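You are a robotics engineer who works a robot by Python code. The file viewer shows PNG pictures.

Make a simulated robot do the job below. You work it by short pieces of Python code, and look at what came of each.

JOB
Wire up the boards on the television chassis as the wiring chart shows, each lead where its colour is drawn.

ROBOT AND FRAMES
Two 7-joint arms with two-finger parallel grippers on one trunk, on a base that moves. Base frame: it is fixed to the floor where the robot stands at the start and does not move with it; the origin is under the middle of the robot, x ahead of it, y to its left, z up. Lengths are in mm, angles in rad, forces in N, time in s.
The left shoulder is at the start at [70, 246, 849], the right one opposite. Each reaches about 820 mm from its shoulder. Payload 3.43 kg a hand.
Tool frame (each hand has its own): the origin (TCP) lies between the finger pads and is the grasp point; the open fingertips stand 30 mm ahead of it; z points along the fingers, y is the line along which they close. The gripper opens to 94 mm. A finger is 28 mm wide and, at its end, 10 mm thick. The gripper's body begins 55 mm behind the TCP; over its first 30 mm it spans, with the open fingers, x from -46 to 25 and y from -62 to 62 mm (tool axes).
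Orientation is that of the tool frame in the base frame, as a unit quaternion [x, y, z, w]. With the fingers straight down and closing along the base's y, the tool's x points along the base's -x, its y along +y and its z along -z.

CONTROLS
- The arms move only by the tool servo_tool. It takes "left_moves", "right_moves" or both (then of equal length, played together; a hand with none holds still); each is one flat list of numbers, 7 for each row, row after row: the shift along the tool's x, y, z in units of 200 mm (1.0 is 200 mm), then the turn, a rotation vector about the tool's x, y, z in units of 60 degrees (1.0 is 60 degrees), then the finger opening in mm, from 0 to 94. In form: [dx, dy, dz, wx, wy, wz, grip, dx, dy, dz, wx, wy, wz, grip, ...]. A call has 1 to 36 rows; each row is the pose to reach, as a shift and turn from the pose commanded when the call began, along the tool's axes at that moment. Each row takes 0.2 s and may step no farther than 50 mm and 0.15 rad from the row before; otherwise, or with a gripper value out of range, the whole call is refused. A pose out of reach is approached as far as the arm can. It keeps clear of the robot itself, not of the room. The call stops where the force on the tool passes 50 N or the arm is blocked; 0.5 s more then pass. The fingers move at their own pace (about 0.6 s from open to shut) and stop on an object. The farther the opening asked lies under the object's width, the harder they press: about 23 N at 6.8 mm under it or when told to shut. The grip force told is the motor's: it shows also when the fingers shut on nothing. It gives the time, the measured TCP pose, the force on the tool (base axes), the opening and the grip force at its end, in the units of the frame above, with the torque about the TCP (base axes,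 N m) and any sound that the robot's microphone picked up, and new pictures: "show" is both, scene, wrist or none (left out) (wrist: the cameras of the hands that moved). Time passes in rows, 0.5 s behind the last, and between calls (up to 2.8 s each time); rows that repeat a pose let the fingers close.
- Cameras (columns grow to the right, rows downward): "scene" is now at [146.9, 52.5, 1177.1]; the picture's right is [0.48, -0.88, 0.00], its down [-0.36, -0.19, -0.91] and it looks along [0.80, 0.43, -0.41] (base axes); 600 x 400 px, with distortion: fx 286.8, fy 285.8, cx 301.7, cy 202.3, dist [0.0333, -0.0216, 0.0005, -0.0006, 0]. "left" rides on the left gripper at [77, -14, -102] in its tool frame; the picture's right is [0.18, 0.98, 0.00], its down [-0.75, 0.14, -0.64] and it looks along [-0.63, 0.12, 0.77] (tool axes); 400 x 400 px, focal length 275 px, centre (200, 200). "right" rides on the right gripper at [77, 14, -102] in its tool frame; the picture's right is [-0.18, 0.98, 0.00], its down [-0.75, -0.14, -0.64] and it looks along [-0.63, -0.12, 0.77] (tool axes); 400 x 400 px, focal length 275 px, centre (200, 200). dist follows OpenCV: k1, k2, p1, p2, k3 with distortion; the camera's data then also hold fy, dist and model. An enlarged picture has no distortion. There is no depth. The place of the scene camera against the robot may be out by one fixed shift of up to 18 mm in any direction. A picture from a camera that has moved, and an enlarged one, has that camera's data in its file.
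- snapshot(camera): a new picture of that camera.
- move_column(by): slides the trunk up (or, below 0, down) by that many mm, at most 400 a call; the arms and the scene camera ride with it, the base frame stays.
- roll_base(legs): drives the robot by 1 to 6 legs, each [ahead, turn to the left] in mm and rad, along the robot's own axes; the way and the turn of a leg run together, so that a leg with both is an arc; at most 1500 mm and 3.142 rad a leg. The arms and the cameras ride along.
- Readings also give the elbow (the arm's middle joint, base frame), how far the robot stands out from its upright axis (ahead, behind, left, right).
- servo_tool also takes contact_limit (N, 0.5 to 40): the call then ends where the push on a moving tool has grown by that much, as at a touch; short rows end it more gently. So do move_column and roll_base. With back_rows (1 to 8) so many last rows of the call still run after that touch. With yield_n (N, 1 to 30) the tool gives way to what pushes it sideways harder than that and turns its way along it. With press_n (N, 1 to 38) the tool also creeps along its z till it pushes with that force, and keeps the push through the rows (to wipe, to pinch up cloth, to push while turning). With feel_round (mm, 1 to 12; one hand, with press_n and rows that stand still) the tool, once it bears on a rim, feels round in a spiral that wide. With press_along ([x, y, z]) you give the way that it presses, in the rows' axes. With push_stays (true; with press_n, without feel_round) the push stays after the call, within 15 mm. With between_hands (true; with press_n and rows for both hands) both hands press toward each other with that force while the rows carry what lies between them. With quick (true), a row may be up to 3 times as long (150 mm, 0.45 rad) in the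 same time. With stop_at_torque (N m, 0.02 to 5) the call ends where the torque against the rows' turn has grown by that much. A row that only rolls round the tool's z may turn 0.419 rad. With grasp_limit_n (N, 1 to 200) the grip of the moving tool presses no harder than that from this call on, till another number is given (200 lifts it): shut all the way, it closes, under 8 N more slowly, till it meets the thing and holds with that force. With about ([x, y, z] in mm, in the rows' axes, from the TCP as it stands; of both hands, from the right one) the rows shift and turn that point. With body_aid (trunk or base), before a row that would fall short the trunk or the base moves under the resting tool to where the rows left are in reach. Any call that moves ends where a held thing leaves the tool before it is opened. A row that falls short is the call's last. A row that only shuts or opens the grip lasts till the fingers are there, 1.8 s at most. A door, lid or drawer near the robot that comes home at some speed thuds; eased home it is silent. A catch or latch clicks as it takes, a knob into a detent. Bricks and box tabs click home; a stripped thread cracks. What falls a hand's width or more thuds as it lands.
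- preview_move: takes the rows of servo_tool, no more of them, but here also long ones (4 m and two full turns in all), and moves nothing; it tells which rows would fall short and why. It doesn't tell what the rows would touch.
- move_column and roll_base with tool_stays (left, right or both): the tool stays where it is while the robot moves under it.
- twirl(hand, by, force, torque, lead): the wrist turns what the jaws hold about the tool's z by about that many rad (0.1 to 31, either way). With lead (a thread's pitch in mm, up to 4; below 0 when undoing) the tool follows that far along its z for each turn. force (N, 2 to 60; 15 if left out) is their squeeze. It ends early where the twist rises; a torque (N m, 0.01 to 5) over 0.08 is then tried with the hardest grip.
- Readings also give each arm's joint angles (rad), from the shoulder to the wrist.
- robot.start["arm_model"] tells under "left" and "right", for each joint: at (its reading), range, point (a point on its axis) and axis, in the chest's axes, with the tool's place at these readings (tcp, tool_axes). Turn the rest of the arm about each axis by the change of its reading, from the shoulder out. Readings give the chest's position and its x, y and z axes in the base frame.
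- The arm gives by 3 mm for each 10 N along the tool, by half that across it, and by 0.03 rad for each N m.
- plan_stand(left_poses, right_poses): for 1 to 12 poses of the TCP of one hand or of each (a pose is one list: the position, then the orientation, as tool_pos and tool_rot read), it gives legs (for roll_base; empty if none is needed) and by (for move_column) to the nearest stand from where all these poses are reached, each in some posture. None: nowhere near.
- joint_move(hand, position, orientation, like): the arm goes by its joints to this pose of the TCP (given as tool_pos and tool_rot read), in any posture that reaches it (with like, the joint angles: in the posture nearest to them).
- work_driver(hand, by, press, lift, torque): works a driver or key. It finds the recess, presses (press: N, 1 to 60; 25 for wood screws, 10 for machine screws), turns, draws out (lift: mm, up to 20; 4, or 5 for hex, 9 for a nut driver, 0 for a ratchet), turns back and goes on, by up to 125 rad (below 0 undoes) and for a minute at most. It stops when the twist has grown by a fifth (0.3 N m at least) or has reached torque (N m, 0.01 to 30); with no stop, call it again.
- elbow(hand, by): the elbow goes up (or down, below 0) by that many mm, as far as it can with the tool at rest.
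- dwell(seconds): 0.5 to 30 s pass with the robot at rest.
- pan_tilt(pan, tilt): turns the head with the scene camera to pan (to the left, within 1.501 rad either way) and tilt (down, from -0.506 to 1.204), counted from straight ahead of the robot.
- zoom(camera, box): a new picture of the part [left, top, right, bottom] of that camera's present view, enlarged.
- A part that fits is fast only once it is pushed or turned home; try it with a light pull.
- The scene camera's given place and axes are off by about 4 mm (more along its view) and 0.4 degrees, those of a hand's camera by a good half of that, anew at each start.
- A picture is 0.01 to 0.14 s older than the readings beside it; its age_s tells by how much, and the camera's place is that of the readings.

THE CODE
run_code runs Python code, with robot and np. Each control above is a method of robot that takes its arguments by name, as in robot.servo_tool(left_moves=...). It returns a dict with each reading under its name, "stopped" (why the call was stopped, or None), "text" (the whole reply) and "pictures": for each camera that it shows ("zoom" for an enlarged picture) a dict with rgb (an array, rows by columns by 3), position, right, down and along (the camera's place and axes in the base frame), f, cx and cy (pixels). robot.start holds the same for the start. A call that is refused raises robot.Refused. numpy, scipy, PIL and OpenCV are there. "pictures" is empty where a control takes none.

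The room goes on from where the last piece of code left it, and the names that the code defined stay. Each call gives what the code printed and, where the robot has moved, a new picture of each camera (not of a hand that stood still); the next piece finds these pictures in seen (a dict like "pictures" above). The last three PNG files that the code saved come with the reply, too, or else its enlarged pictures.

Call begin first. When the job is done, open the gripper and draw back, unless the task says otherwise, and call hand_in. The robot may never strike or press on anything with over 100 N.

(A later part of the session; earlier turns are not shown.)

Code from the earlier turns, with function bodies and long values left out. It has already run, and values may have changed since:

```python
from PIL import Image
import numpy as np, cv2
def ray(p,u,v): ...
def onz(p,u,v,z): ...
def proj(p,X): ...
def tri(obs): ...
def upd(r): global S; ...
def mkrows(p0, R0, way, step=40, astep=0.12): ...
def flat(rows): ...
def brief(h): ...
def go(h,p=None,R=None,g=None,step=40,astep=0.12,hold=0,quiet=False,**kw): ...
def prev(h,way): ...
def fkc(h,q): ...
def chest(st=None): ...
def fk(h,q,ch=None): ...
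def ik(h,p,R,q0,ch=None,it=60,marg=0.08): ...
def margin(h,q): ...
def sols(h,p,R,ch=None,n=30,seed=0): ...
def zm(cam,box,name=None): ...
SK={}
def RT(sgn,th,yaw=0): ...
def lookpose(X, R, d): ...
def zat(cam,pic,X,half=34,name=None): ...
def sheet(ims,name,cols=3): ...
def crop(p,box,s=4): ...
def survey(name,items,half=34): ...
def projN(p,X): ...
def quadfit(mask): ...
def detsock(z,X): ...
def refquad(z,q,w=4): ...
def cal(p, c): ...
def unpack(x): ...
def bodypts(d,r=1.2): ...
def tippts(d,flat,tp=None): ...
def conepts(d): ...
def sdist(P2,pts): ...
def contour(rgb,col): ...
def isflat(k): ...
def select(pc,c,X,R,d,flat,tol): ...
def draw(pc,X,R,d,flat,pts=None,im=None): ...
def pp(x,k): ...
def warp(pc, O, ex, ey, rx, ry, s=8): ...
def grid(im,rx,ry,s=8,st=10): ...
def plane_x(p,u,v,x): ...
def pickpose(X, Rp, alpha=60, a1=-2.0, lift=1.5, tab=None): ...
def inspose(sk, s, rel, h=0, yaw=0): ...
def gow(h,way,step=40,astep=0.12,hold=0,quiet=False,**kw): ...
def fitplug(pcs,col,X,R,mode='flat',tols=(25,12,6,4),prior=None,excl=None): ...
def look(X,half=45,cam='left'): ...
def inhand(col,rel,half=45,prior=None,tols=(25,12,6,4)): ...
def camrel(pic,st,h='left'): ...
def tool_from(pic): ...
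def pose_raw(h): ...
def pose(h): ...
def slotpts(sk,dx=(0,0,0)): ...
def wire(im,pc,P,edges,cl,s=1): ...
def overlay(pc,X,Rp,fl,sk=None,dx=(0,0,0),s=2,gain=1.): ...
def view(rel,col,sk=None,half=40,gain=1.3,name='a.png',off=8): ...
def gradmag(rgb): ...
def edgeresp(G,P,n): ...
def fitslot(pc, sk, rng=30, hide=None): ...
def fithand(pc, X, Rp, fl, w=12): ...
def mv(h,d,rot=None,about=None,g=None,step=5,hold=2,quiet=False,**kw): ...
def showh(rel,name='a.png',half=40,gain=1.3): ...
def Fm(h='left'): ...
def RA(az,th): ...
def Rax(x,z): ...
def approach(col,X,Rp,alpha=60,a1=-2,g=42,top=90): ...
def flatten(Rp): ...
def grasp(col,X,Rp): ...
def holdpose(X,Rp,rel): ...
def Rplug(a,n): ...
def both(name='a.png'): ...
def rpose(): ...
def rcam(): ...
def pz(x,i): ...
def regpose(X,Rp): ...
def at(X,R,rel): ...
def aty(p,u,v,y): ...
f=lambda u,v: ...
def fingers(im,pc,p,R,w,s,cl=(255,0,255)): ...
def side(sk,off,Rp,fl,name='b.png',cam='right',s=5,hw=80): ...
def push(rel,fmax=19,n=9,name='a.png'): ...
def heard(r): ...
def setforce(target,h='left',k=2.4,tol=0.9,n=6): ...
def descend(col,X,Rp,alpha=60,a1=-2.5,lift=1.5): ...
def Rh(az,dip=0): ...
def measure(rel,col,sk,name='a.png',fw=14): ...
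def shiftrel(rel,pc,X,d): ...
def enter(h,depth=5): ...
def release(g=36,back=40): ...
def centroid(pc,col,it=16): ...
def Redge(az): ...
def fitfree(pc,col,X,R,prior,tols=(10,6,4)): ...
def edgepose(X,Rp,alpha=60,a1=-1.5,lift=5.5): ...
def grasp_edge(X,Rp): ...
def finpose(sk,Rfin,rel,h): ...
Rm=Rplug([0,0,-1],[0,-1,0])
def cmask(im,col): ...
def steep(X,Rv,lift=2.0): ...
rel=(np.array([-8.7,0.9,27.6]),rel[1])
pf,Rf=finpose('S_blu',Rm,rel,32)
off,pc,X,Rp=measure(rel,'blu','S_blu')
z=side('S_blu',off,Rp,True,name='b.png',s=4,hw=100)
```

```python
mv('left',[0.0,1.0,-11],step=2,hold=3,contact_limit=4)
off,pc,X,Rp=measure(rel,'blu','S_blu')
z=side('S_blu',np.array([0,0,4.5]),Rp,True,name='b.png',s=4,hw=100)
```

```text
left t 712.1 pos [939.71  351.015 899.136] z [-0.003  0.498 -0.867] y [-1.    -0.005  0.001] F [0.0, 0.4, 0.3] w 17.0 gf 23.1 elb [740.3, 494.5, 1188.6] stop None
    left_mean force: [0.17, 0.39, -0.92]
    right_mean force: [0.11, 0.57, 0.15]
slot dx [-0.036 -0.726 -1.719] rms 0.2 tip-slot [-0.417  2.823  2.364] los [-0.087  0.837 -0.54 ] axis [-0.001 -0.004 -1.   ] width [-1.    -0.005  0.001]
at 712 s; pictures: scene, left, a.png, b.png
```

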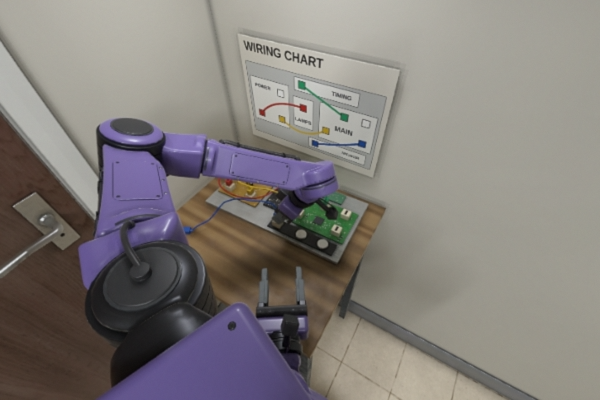

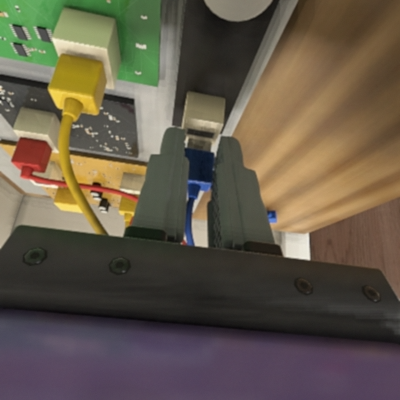

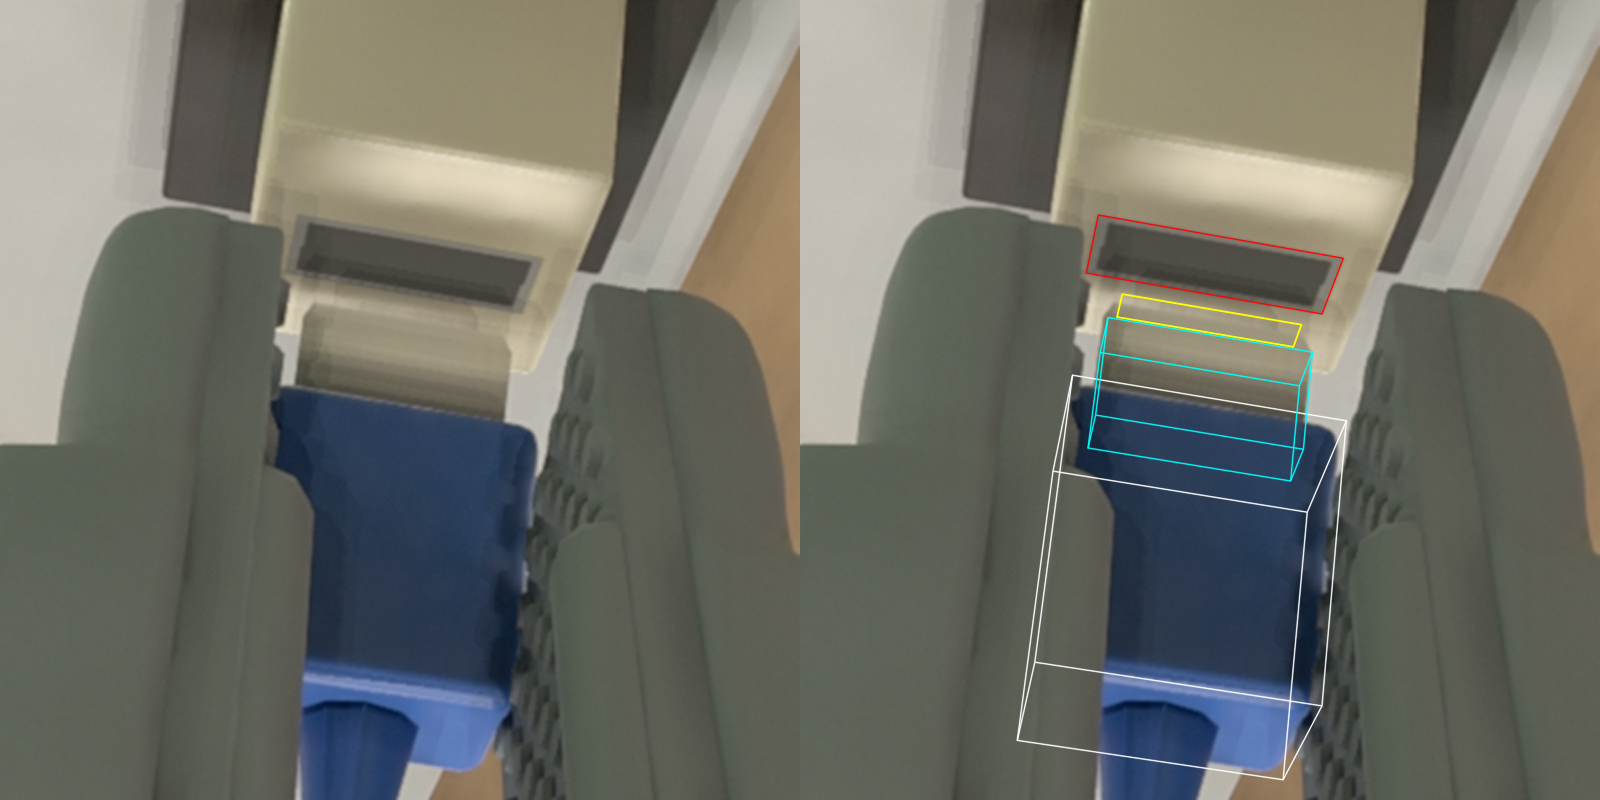

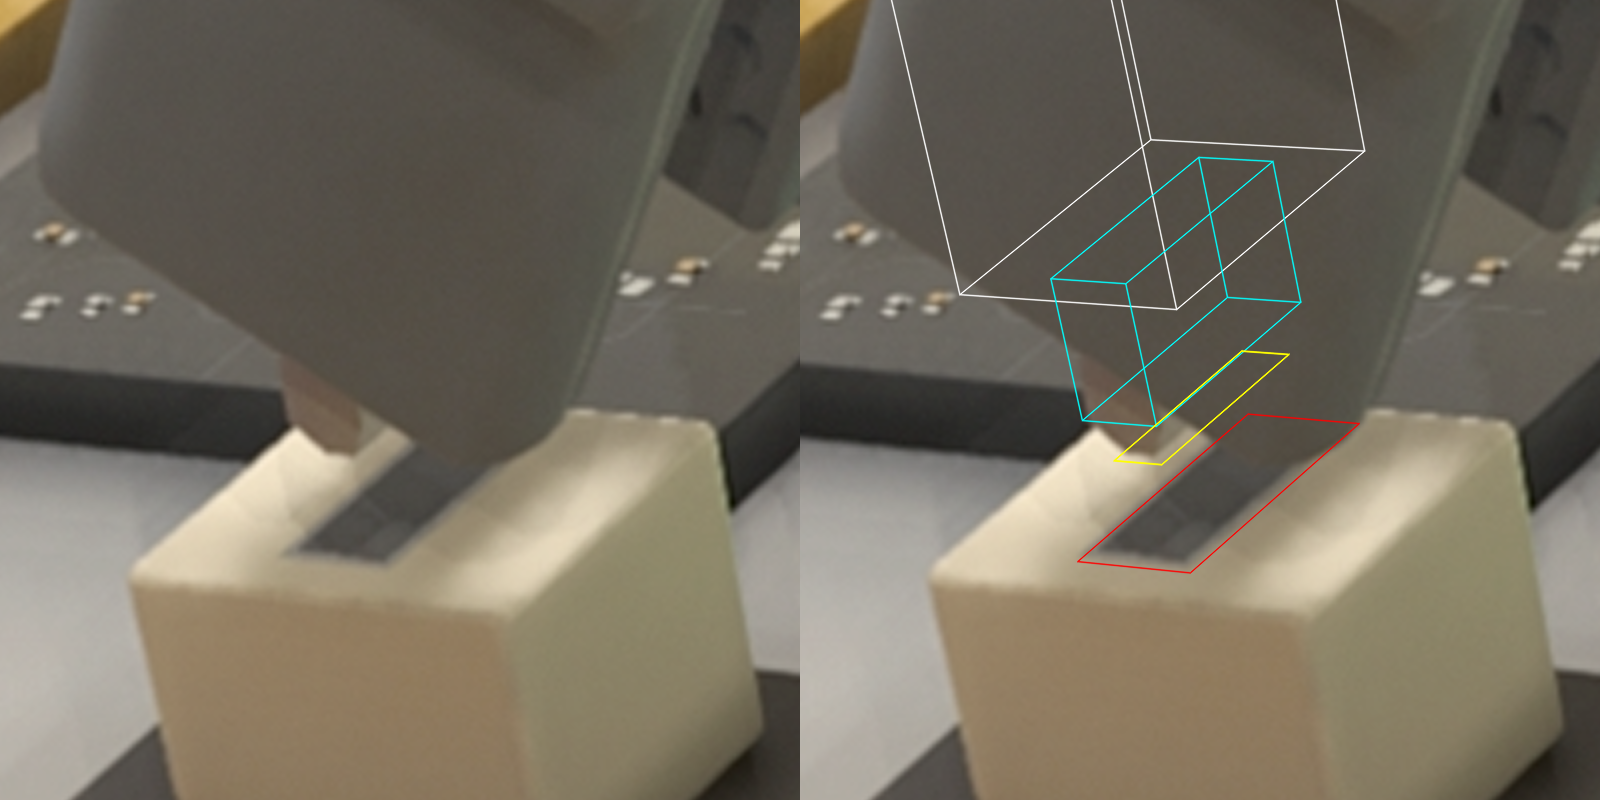

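```python
mv('left',[0.1,-0.1,-1],step=1,hold=1,quiet=True)
d=enter(3.8,5.2)
if d>2: push(rel,n=10,fmax=17)
z=look(SK['S_blu']+[0,0,8],33,'right');Image.fromarray(z['rgb']).resize((800,800)).save('b.png')
```

```text
left t 715.0 pos [940.871 349.796 895.274] z [-0.003  0.498 -0.867] y [-1.    -0.004  0.002] F [-0.1, -0.8, -0.8] w 17.0 gf 23.0 elb [740.8, 492.2, 1186.5] stop stopped in row 9 (left hand): the force on the tool changed by as much as was asked; the commanded pose now lies on the row's line, as far along as the tool got
went 3.6 of 9.0 []
at 715 s; pictures: scene, left, b.png
```

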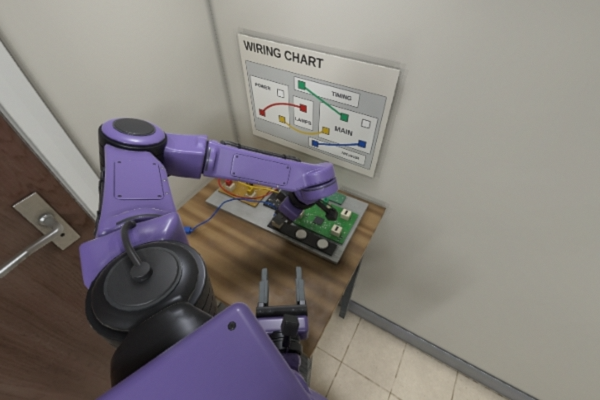

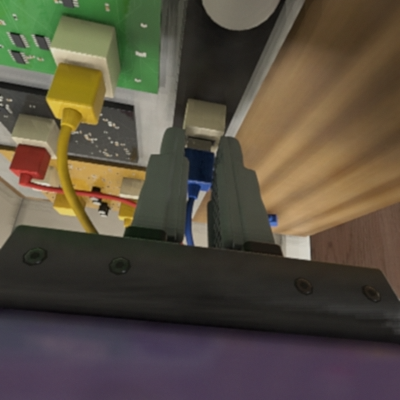

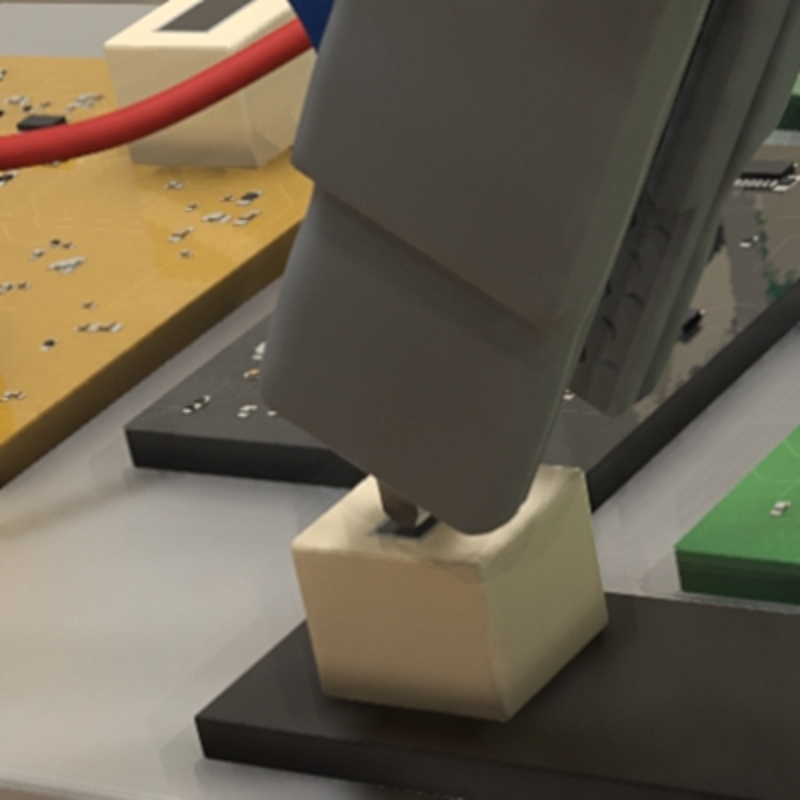

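```python
print(Fm())
off,pc,X,Rp=measure(rel,'blu','S_blu')
z=side('S_blu',np.array([0,0,0]),Rp,True,name='b.png',s=4,hw=100)
```

```text
[-0.1 -0.8 -0.8]
slot dx [ 0.246 -1.809 -0.937] rms 1.26 tip-slot [ 0.441  2.662 -2.293] los [-0.087  0.837 -0.541] axis [-0.002 -0.005 -1.   ] width [-1.    -0.004  0.002]
at 715 s; pictures: a.png, b.png
```

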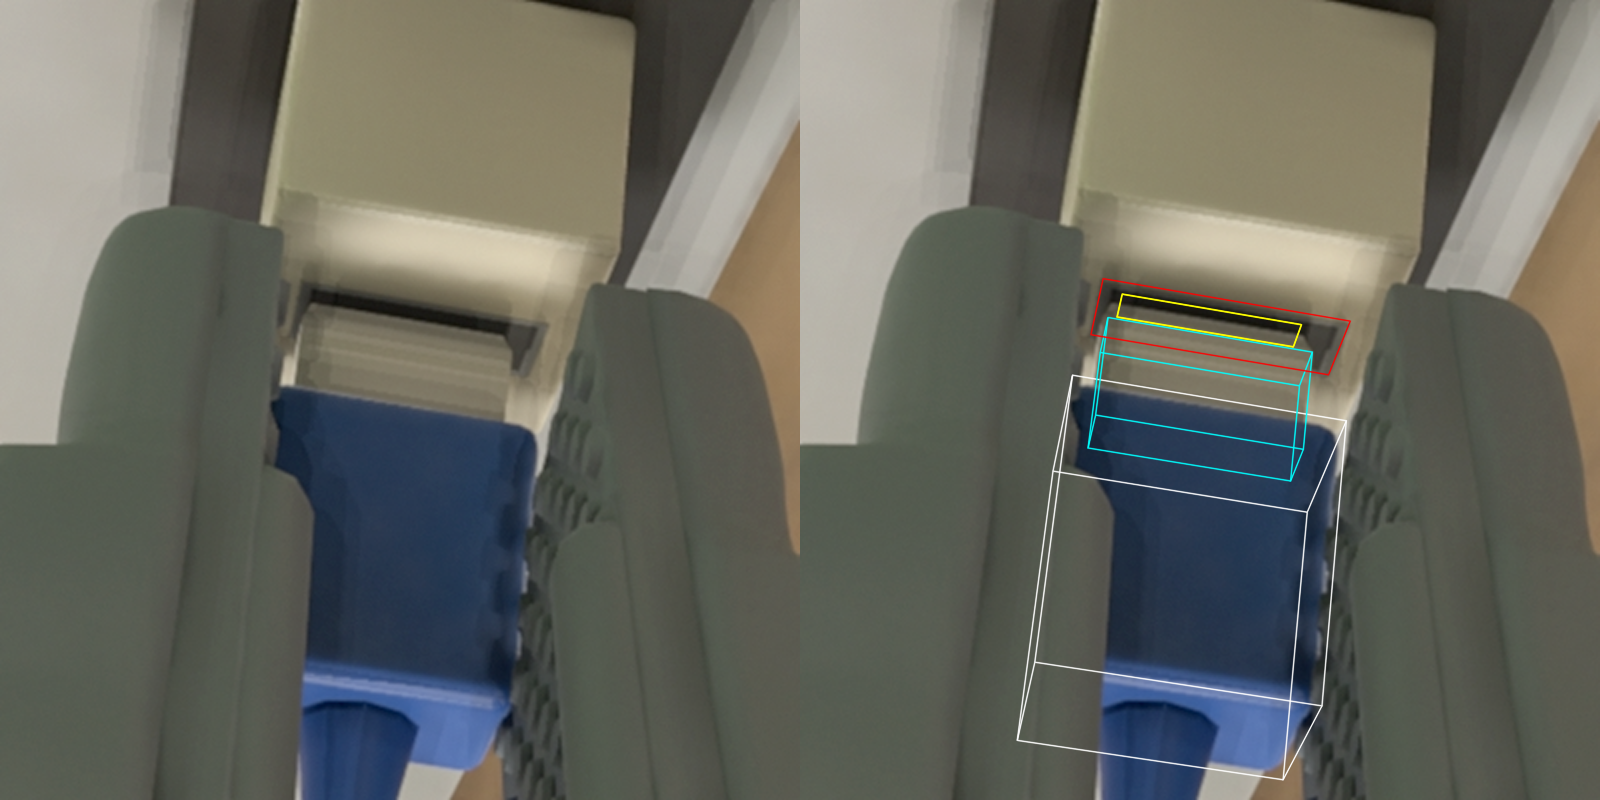

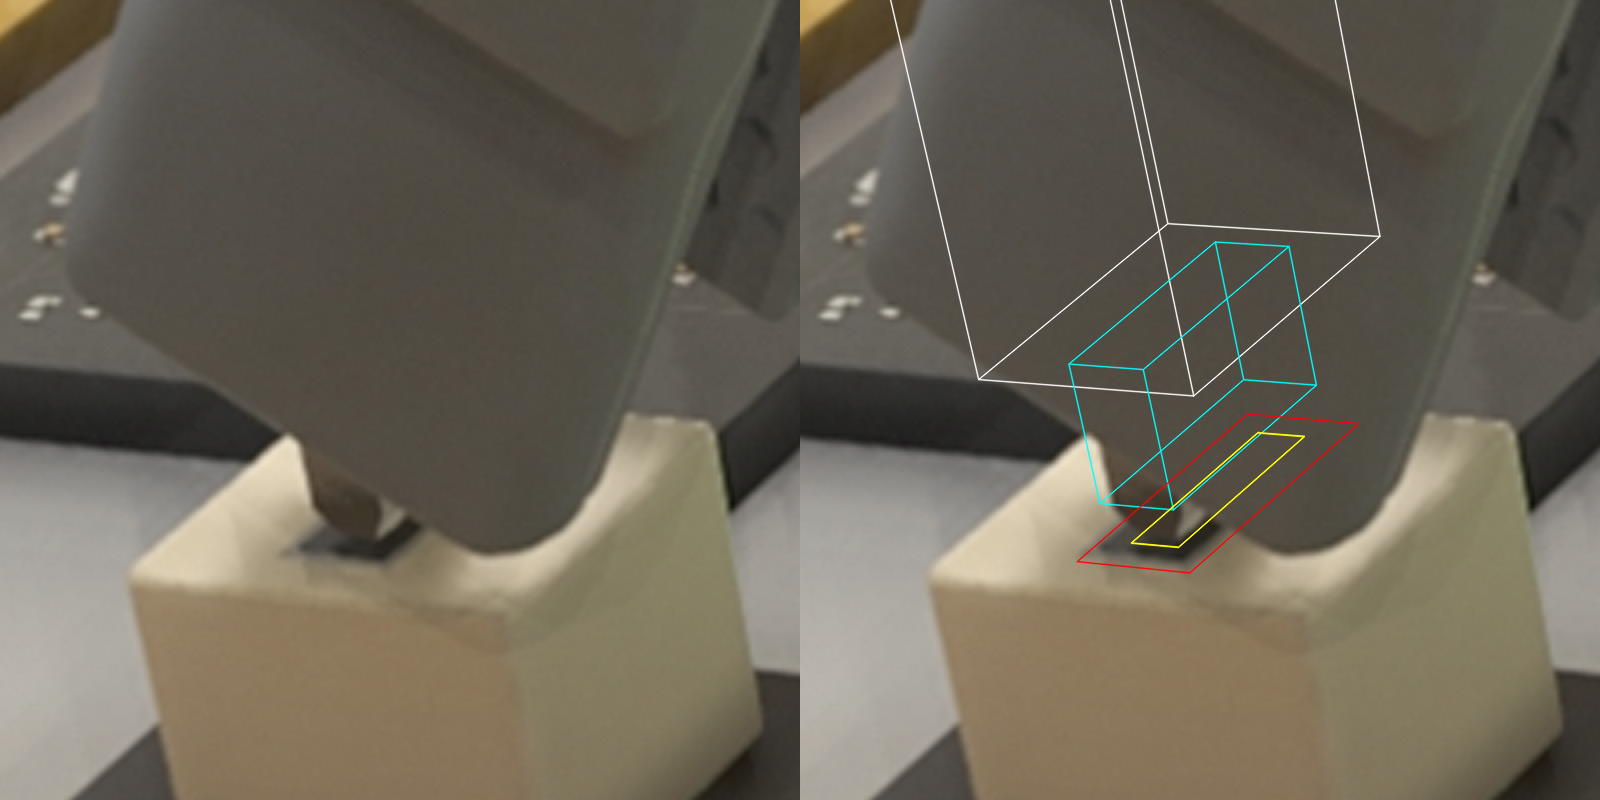

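```python
mv('left',[-0.7,0.0,0.7],step=0.7,hold=2,quiet=True)
d=enter(1.0,5.2)
off,pc,X,Rp=measure(rel,'blu','S_blu',name='c.png')
if d>2: push(rel,n=10,fmax=17)
z=look(SK['S_blu']+[0,0,8],33,'right');Image.fromarray(z['rgb']).resize((800,800)).save('b.png')
```

```text
left t 718.0 pos [940.177 349.836 893.628] z [-0.004  0.503 -0.865] y [-1.    -0.007  0.001] F [-0.6, 0.4, 0.9] w 17.0 gf 22.9 elb [740.2, 491.2, 1185.8] stop stopped in row 8 (left hand): the force on the tool changed by as much as was asked; the commanded pose now lies on the row's line, as far along as the tool got
went 2.0 of 6.2 []
slot dx [-0.349  0.271  4.436] rms 2.55 tip-slot [ 0.319  0.844 -9.192] los [-0.089  0.839 -0.536] axis [-0.001  0.001 -1.   ] width [-1.    -0.007  0.001]
at 718 s; pictures: scene, c.png, b.png
```

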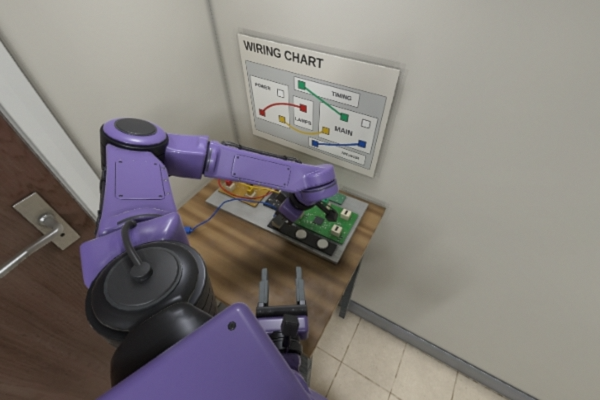

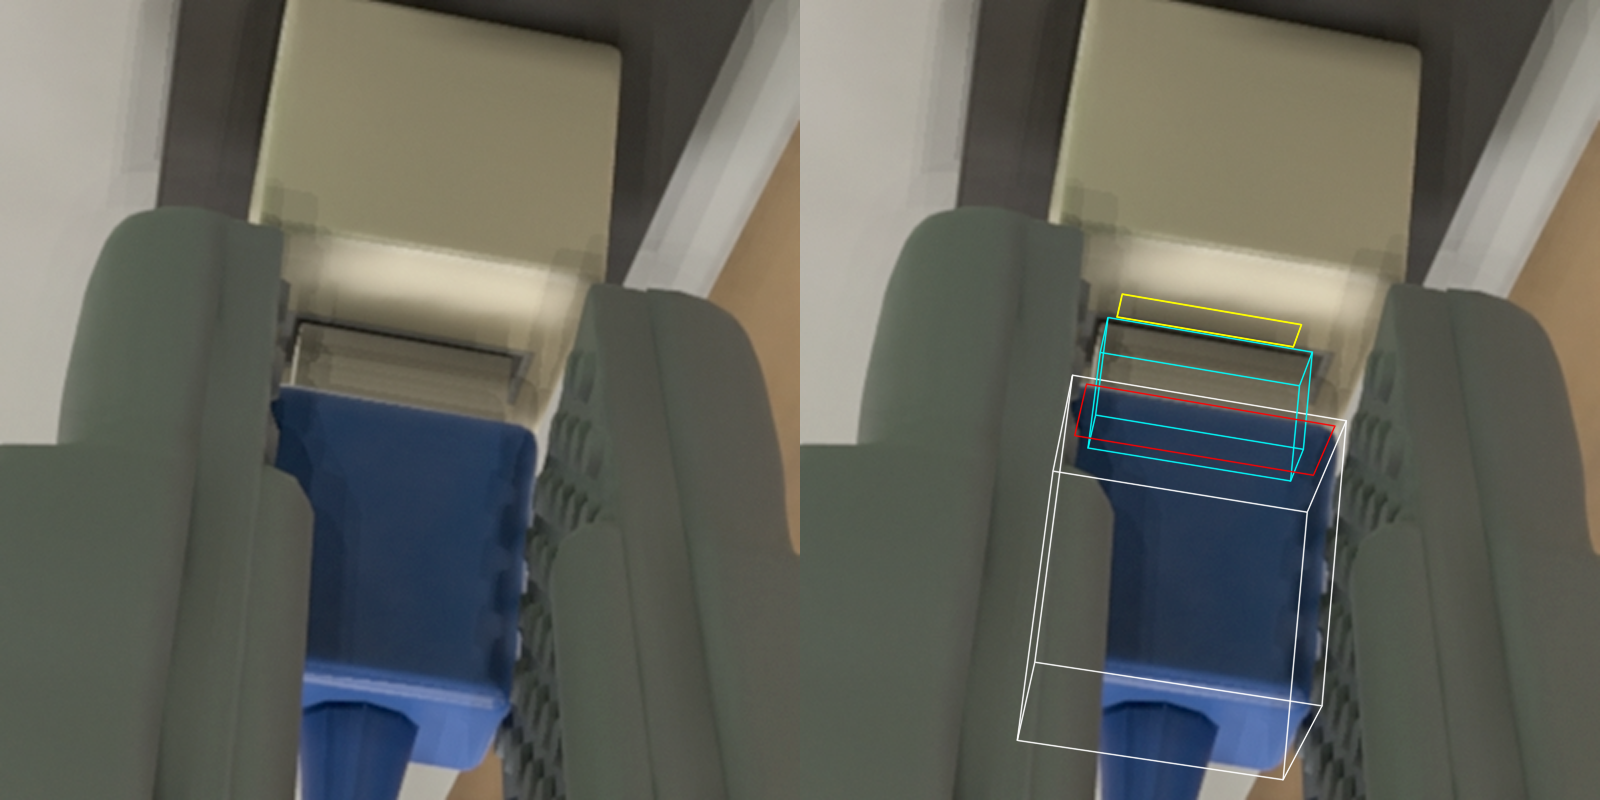

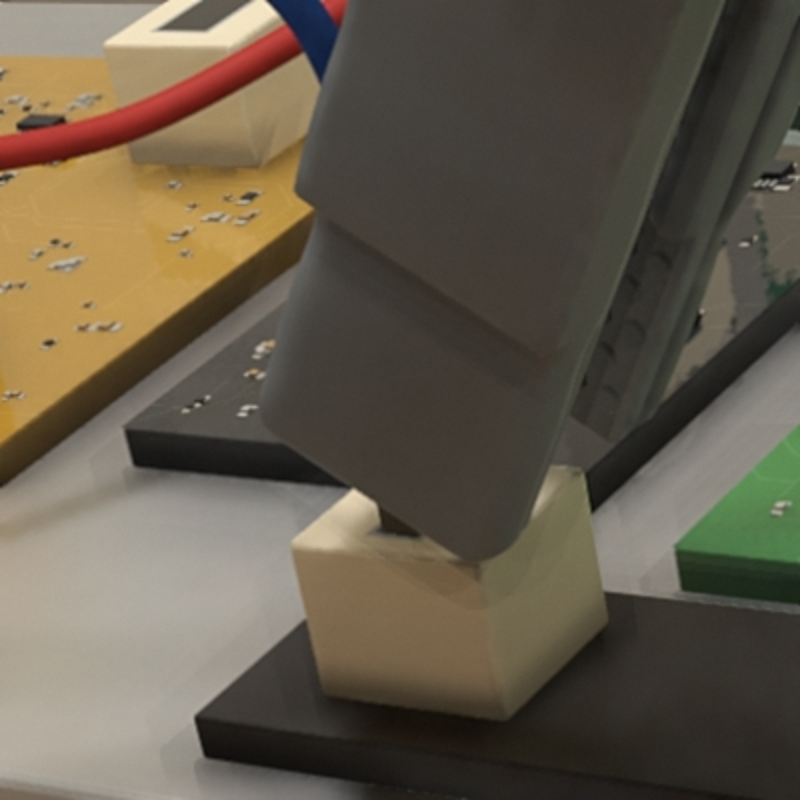

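```python
push(rel,n=10,fmax=17)
z=look(SK['S_blu']+[0,0,8],33,'right');Image.fromarray(z['rgb']).resize((800,800)).save('b.png')
```

```text
[940.591 349.568 891.532] [0.8  1.91 5.31] [0.19, -0.04, 0.0] 17.0 None []
[939.782 350.894 891.38 ] [0.89 3.14 7.68] [0.25, -0.06, -0.05] 17.0 None []
[939.754 349.299 889.772] [ 0.45  3.99 10.88] [0.39, -0.03, -0.01] 17.0 None []
[939.263 349.668 886.653] [-0.21  2.86  8.54] [0.26, 0.02, -0.01] 17.0 None ['heard: snap']
[939.347 349.154 887.865] [-0.56  4.51 14.43] [0.39, -0.01, 0.05] 17.0 None []
[939.313 348.74  887.653] [-0.43  6.02 19.07] [0.47, 0.03, 0.06] 17.0 None []
at 728 s; pictures: scene, right, left, a.png, b.png
```

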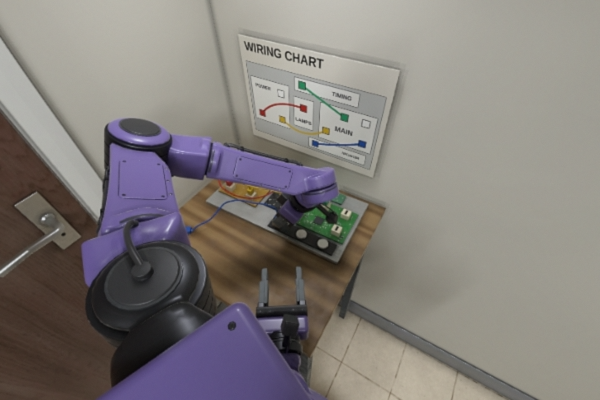

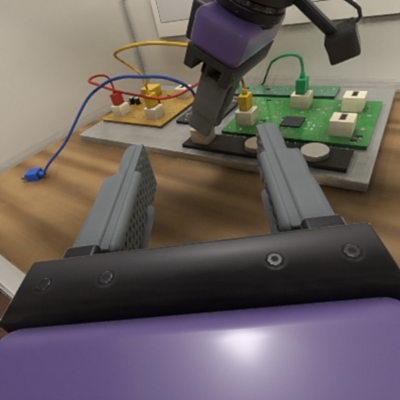

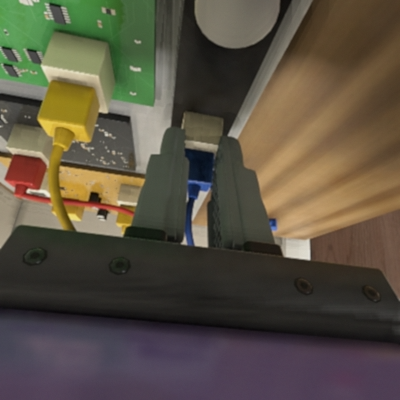

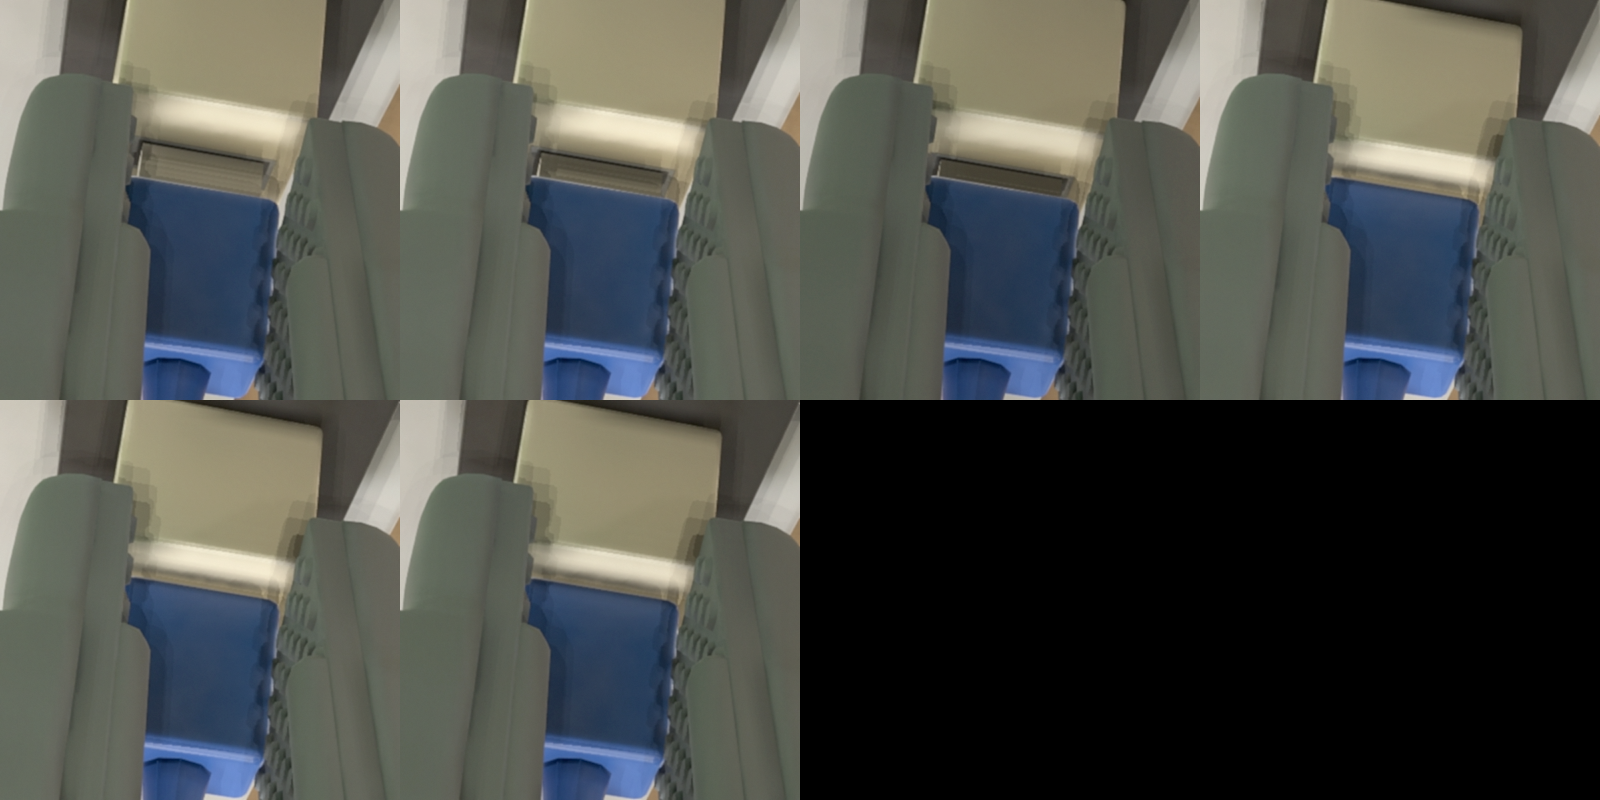

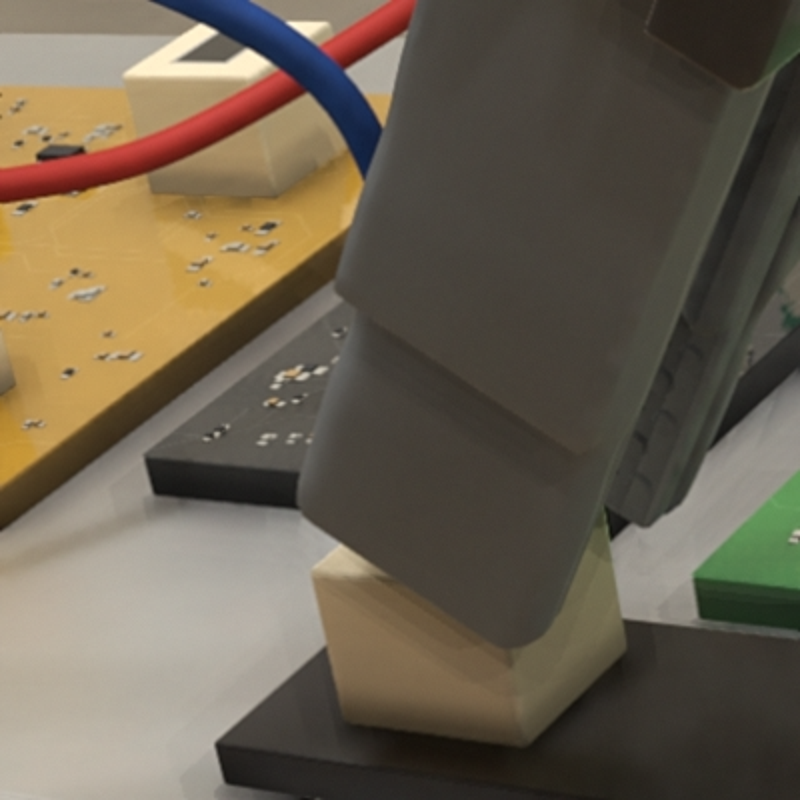

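```python
setforce(1.0)
mv('left',[0,0,0],g=26,hold=3,quiet=True)
mv('left',[0,2,5],step=1.5,hold=3,quiet=True,contact_limit=4)
z1=look(SK['S_blu']+[0,0,5],25,'left');zr1=look(SK['S_blu']+[0,0,8],33,'right')
mv('left',[0,0,0],g=0,hold=5)
push(rel,n=6,fmax=14,name='a.png')
zr2=look(SK['S_blu']+[0,0,8],33,'right');z2=look(SK['S_blu']+[0,0,5],25,'left')
sheet([cv2.resize(z['rgb'],(700,700),interpolation=cv2.INTER_CUBIC) for z in (z1,z2,zr1,zr2)],'b.png',2)
```

```text
F [-1.19  2.29  5.82] []
  F [-0.66  0.05  2.56] []
  F [-1.29  0.88  0.56] []
left t 736.2 pos [941.301 351.284 892.215] z [-0.003  0.499 -0.867] y [-1.    -0.001  0.003] F [-0.1, -0.1, 0.2] w 17.3 gf 23.3 elb [742.3, 494.8, 1184.7] stop None
    left_mean force: [0.04, -0.16, 0.48]
    right_mean force: [-0.04, 0.1, 0.04]
[939.548 350.274 890.756] [0.24 0.3  5.97] [0.12, 0.0, 0.0] 17.3 None []
[940.317 351.213 889.767] [ 0.74  0.78 10.95] [0.22, -0.06, 0.01] 17.3 None []
[939.098 348.735 890.704] [ 0.41  1.28 15.17] [0.34, -0.07, -0.03] 17.3 None []
at 741 s; pictures: scene, right, left, a.png, b.png
```

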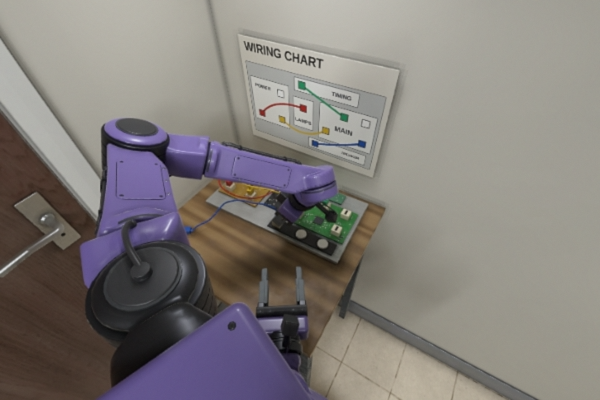

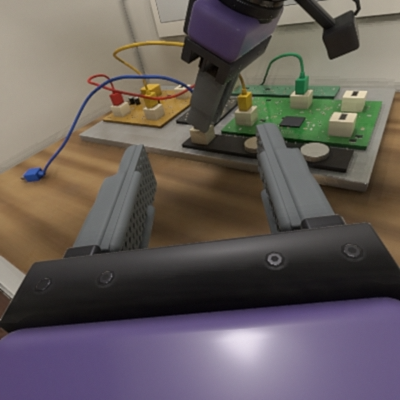

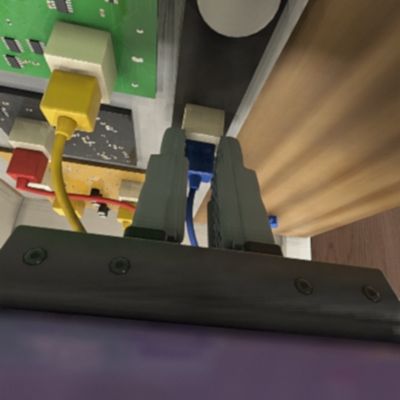

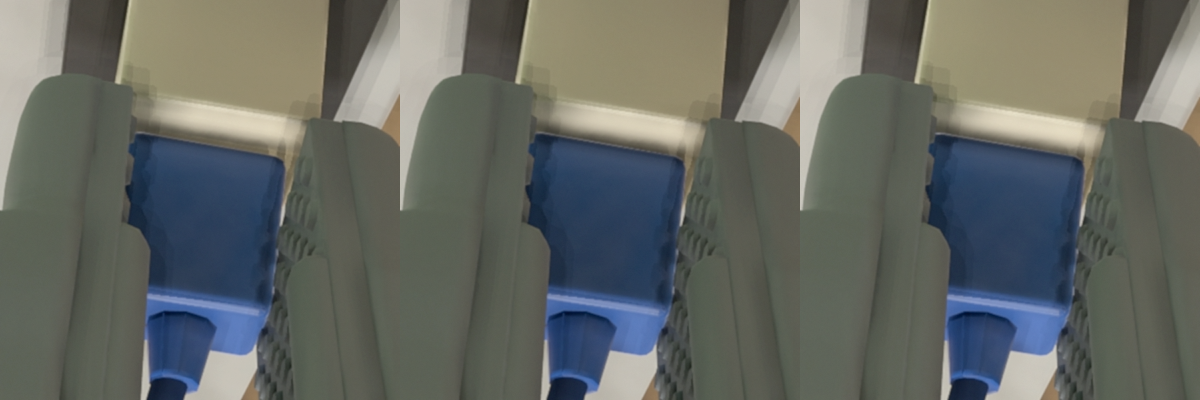

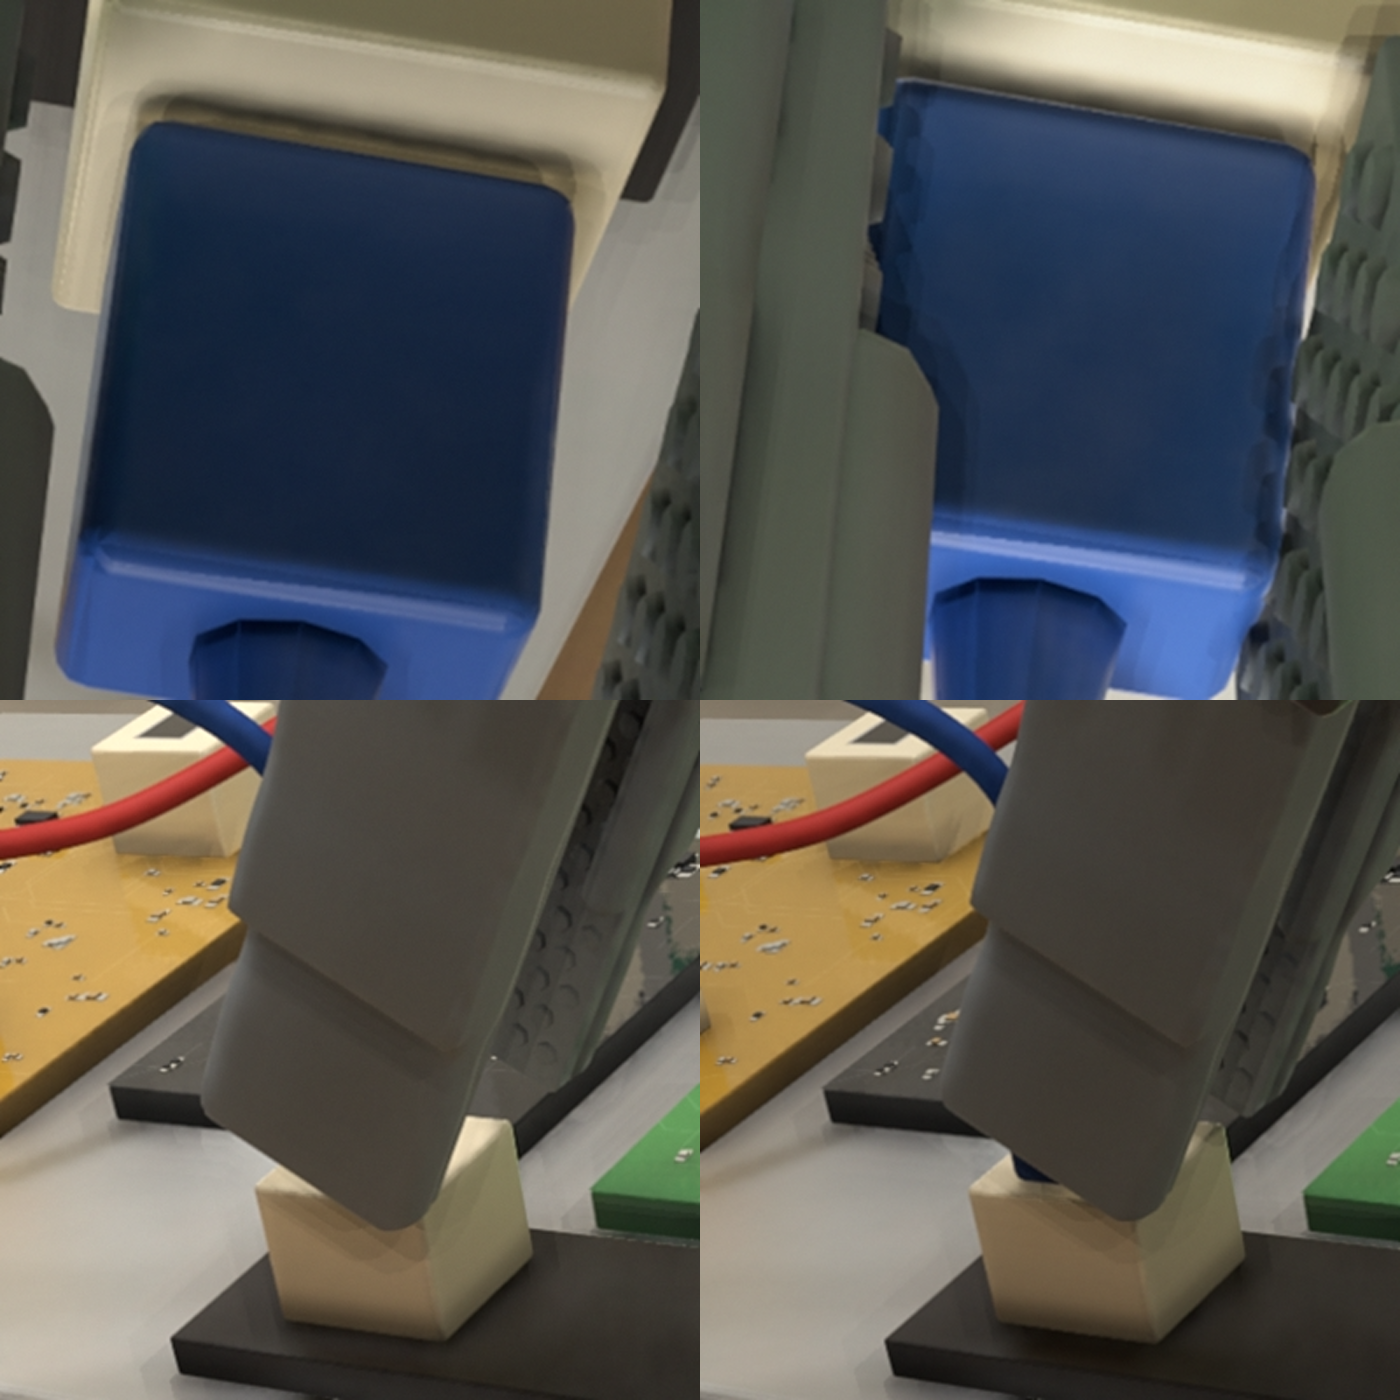

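```python
release(g=30,back=40)
mv('left',[0,-10,70],step=12,contact_limit=6)
ims=[cv2.resize(look(SK[k]+[0,0,5],30,'right')['rgb'],(600,600),interpolation=cv2.INTER_CUBIC) for k in ('S_blu','M_yel','L_red','M_grn','P_yel','P_red')]
sheet(ims,'a.png',3)
z=look(np.array([805,565,826.]),35,'right');Image.fromarray(z['rgb']).resize((700,700)).save('b.png')
```

```text
F [-0.12 -0.28  2.99] []
  F [ 0.42 -1.81  0.28] []
  F [-0.4  -1.83 -0.14] []
  F [-0.85 -2.53 -2.89] []
pull [-0.85 -2.53 -2.89]
  F [-0.77 -1.05  0.53] []
  F [-0.42 -0.59  0.6 ] []
  F [-0.52 -0.56  0.34] []
left t 753.9 pos [940.074 332.95  929.348] z [-0.003  0.5   -0.866] y [-1.    -0.     0.003] F [-0.5, 0.8, -0.5] w 30.0 gf 0.0 elb [743.4, 490.5, 1191.5] stop None
left t 757.5 pos [940.153 321.756 998.97 ] z [-0.004  0.5   -0.866] y [-1.     0.     0.005] F [0.1, 0.2, -0.1] w 30.0 gf 0.0 elb [739.5, 494.1, 1201.5] stop None
    left_mean force: [-0.3, 0.07, 0.11]
    right_mean force: [-0.26, -0.07, -0.12]
at 757 s; pictures: scene, right, left, a.png, b.png
```

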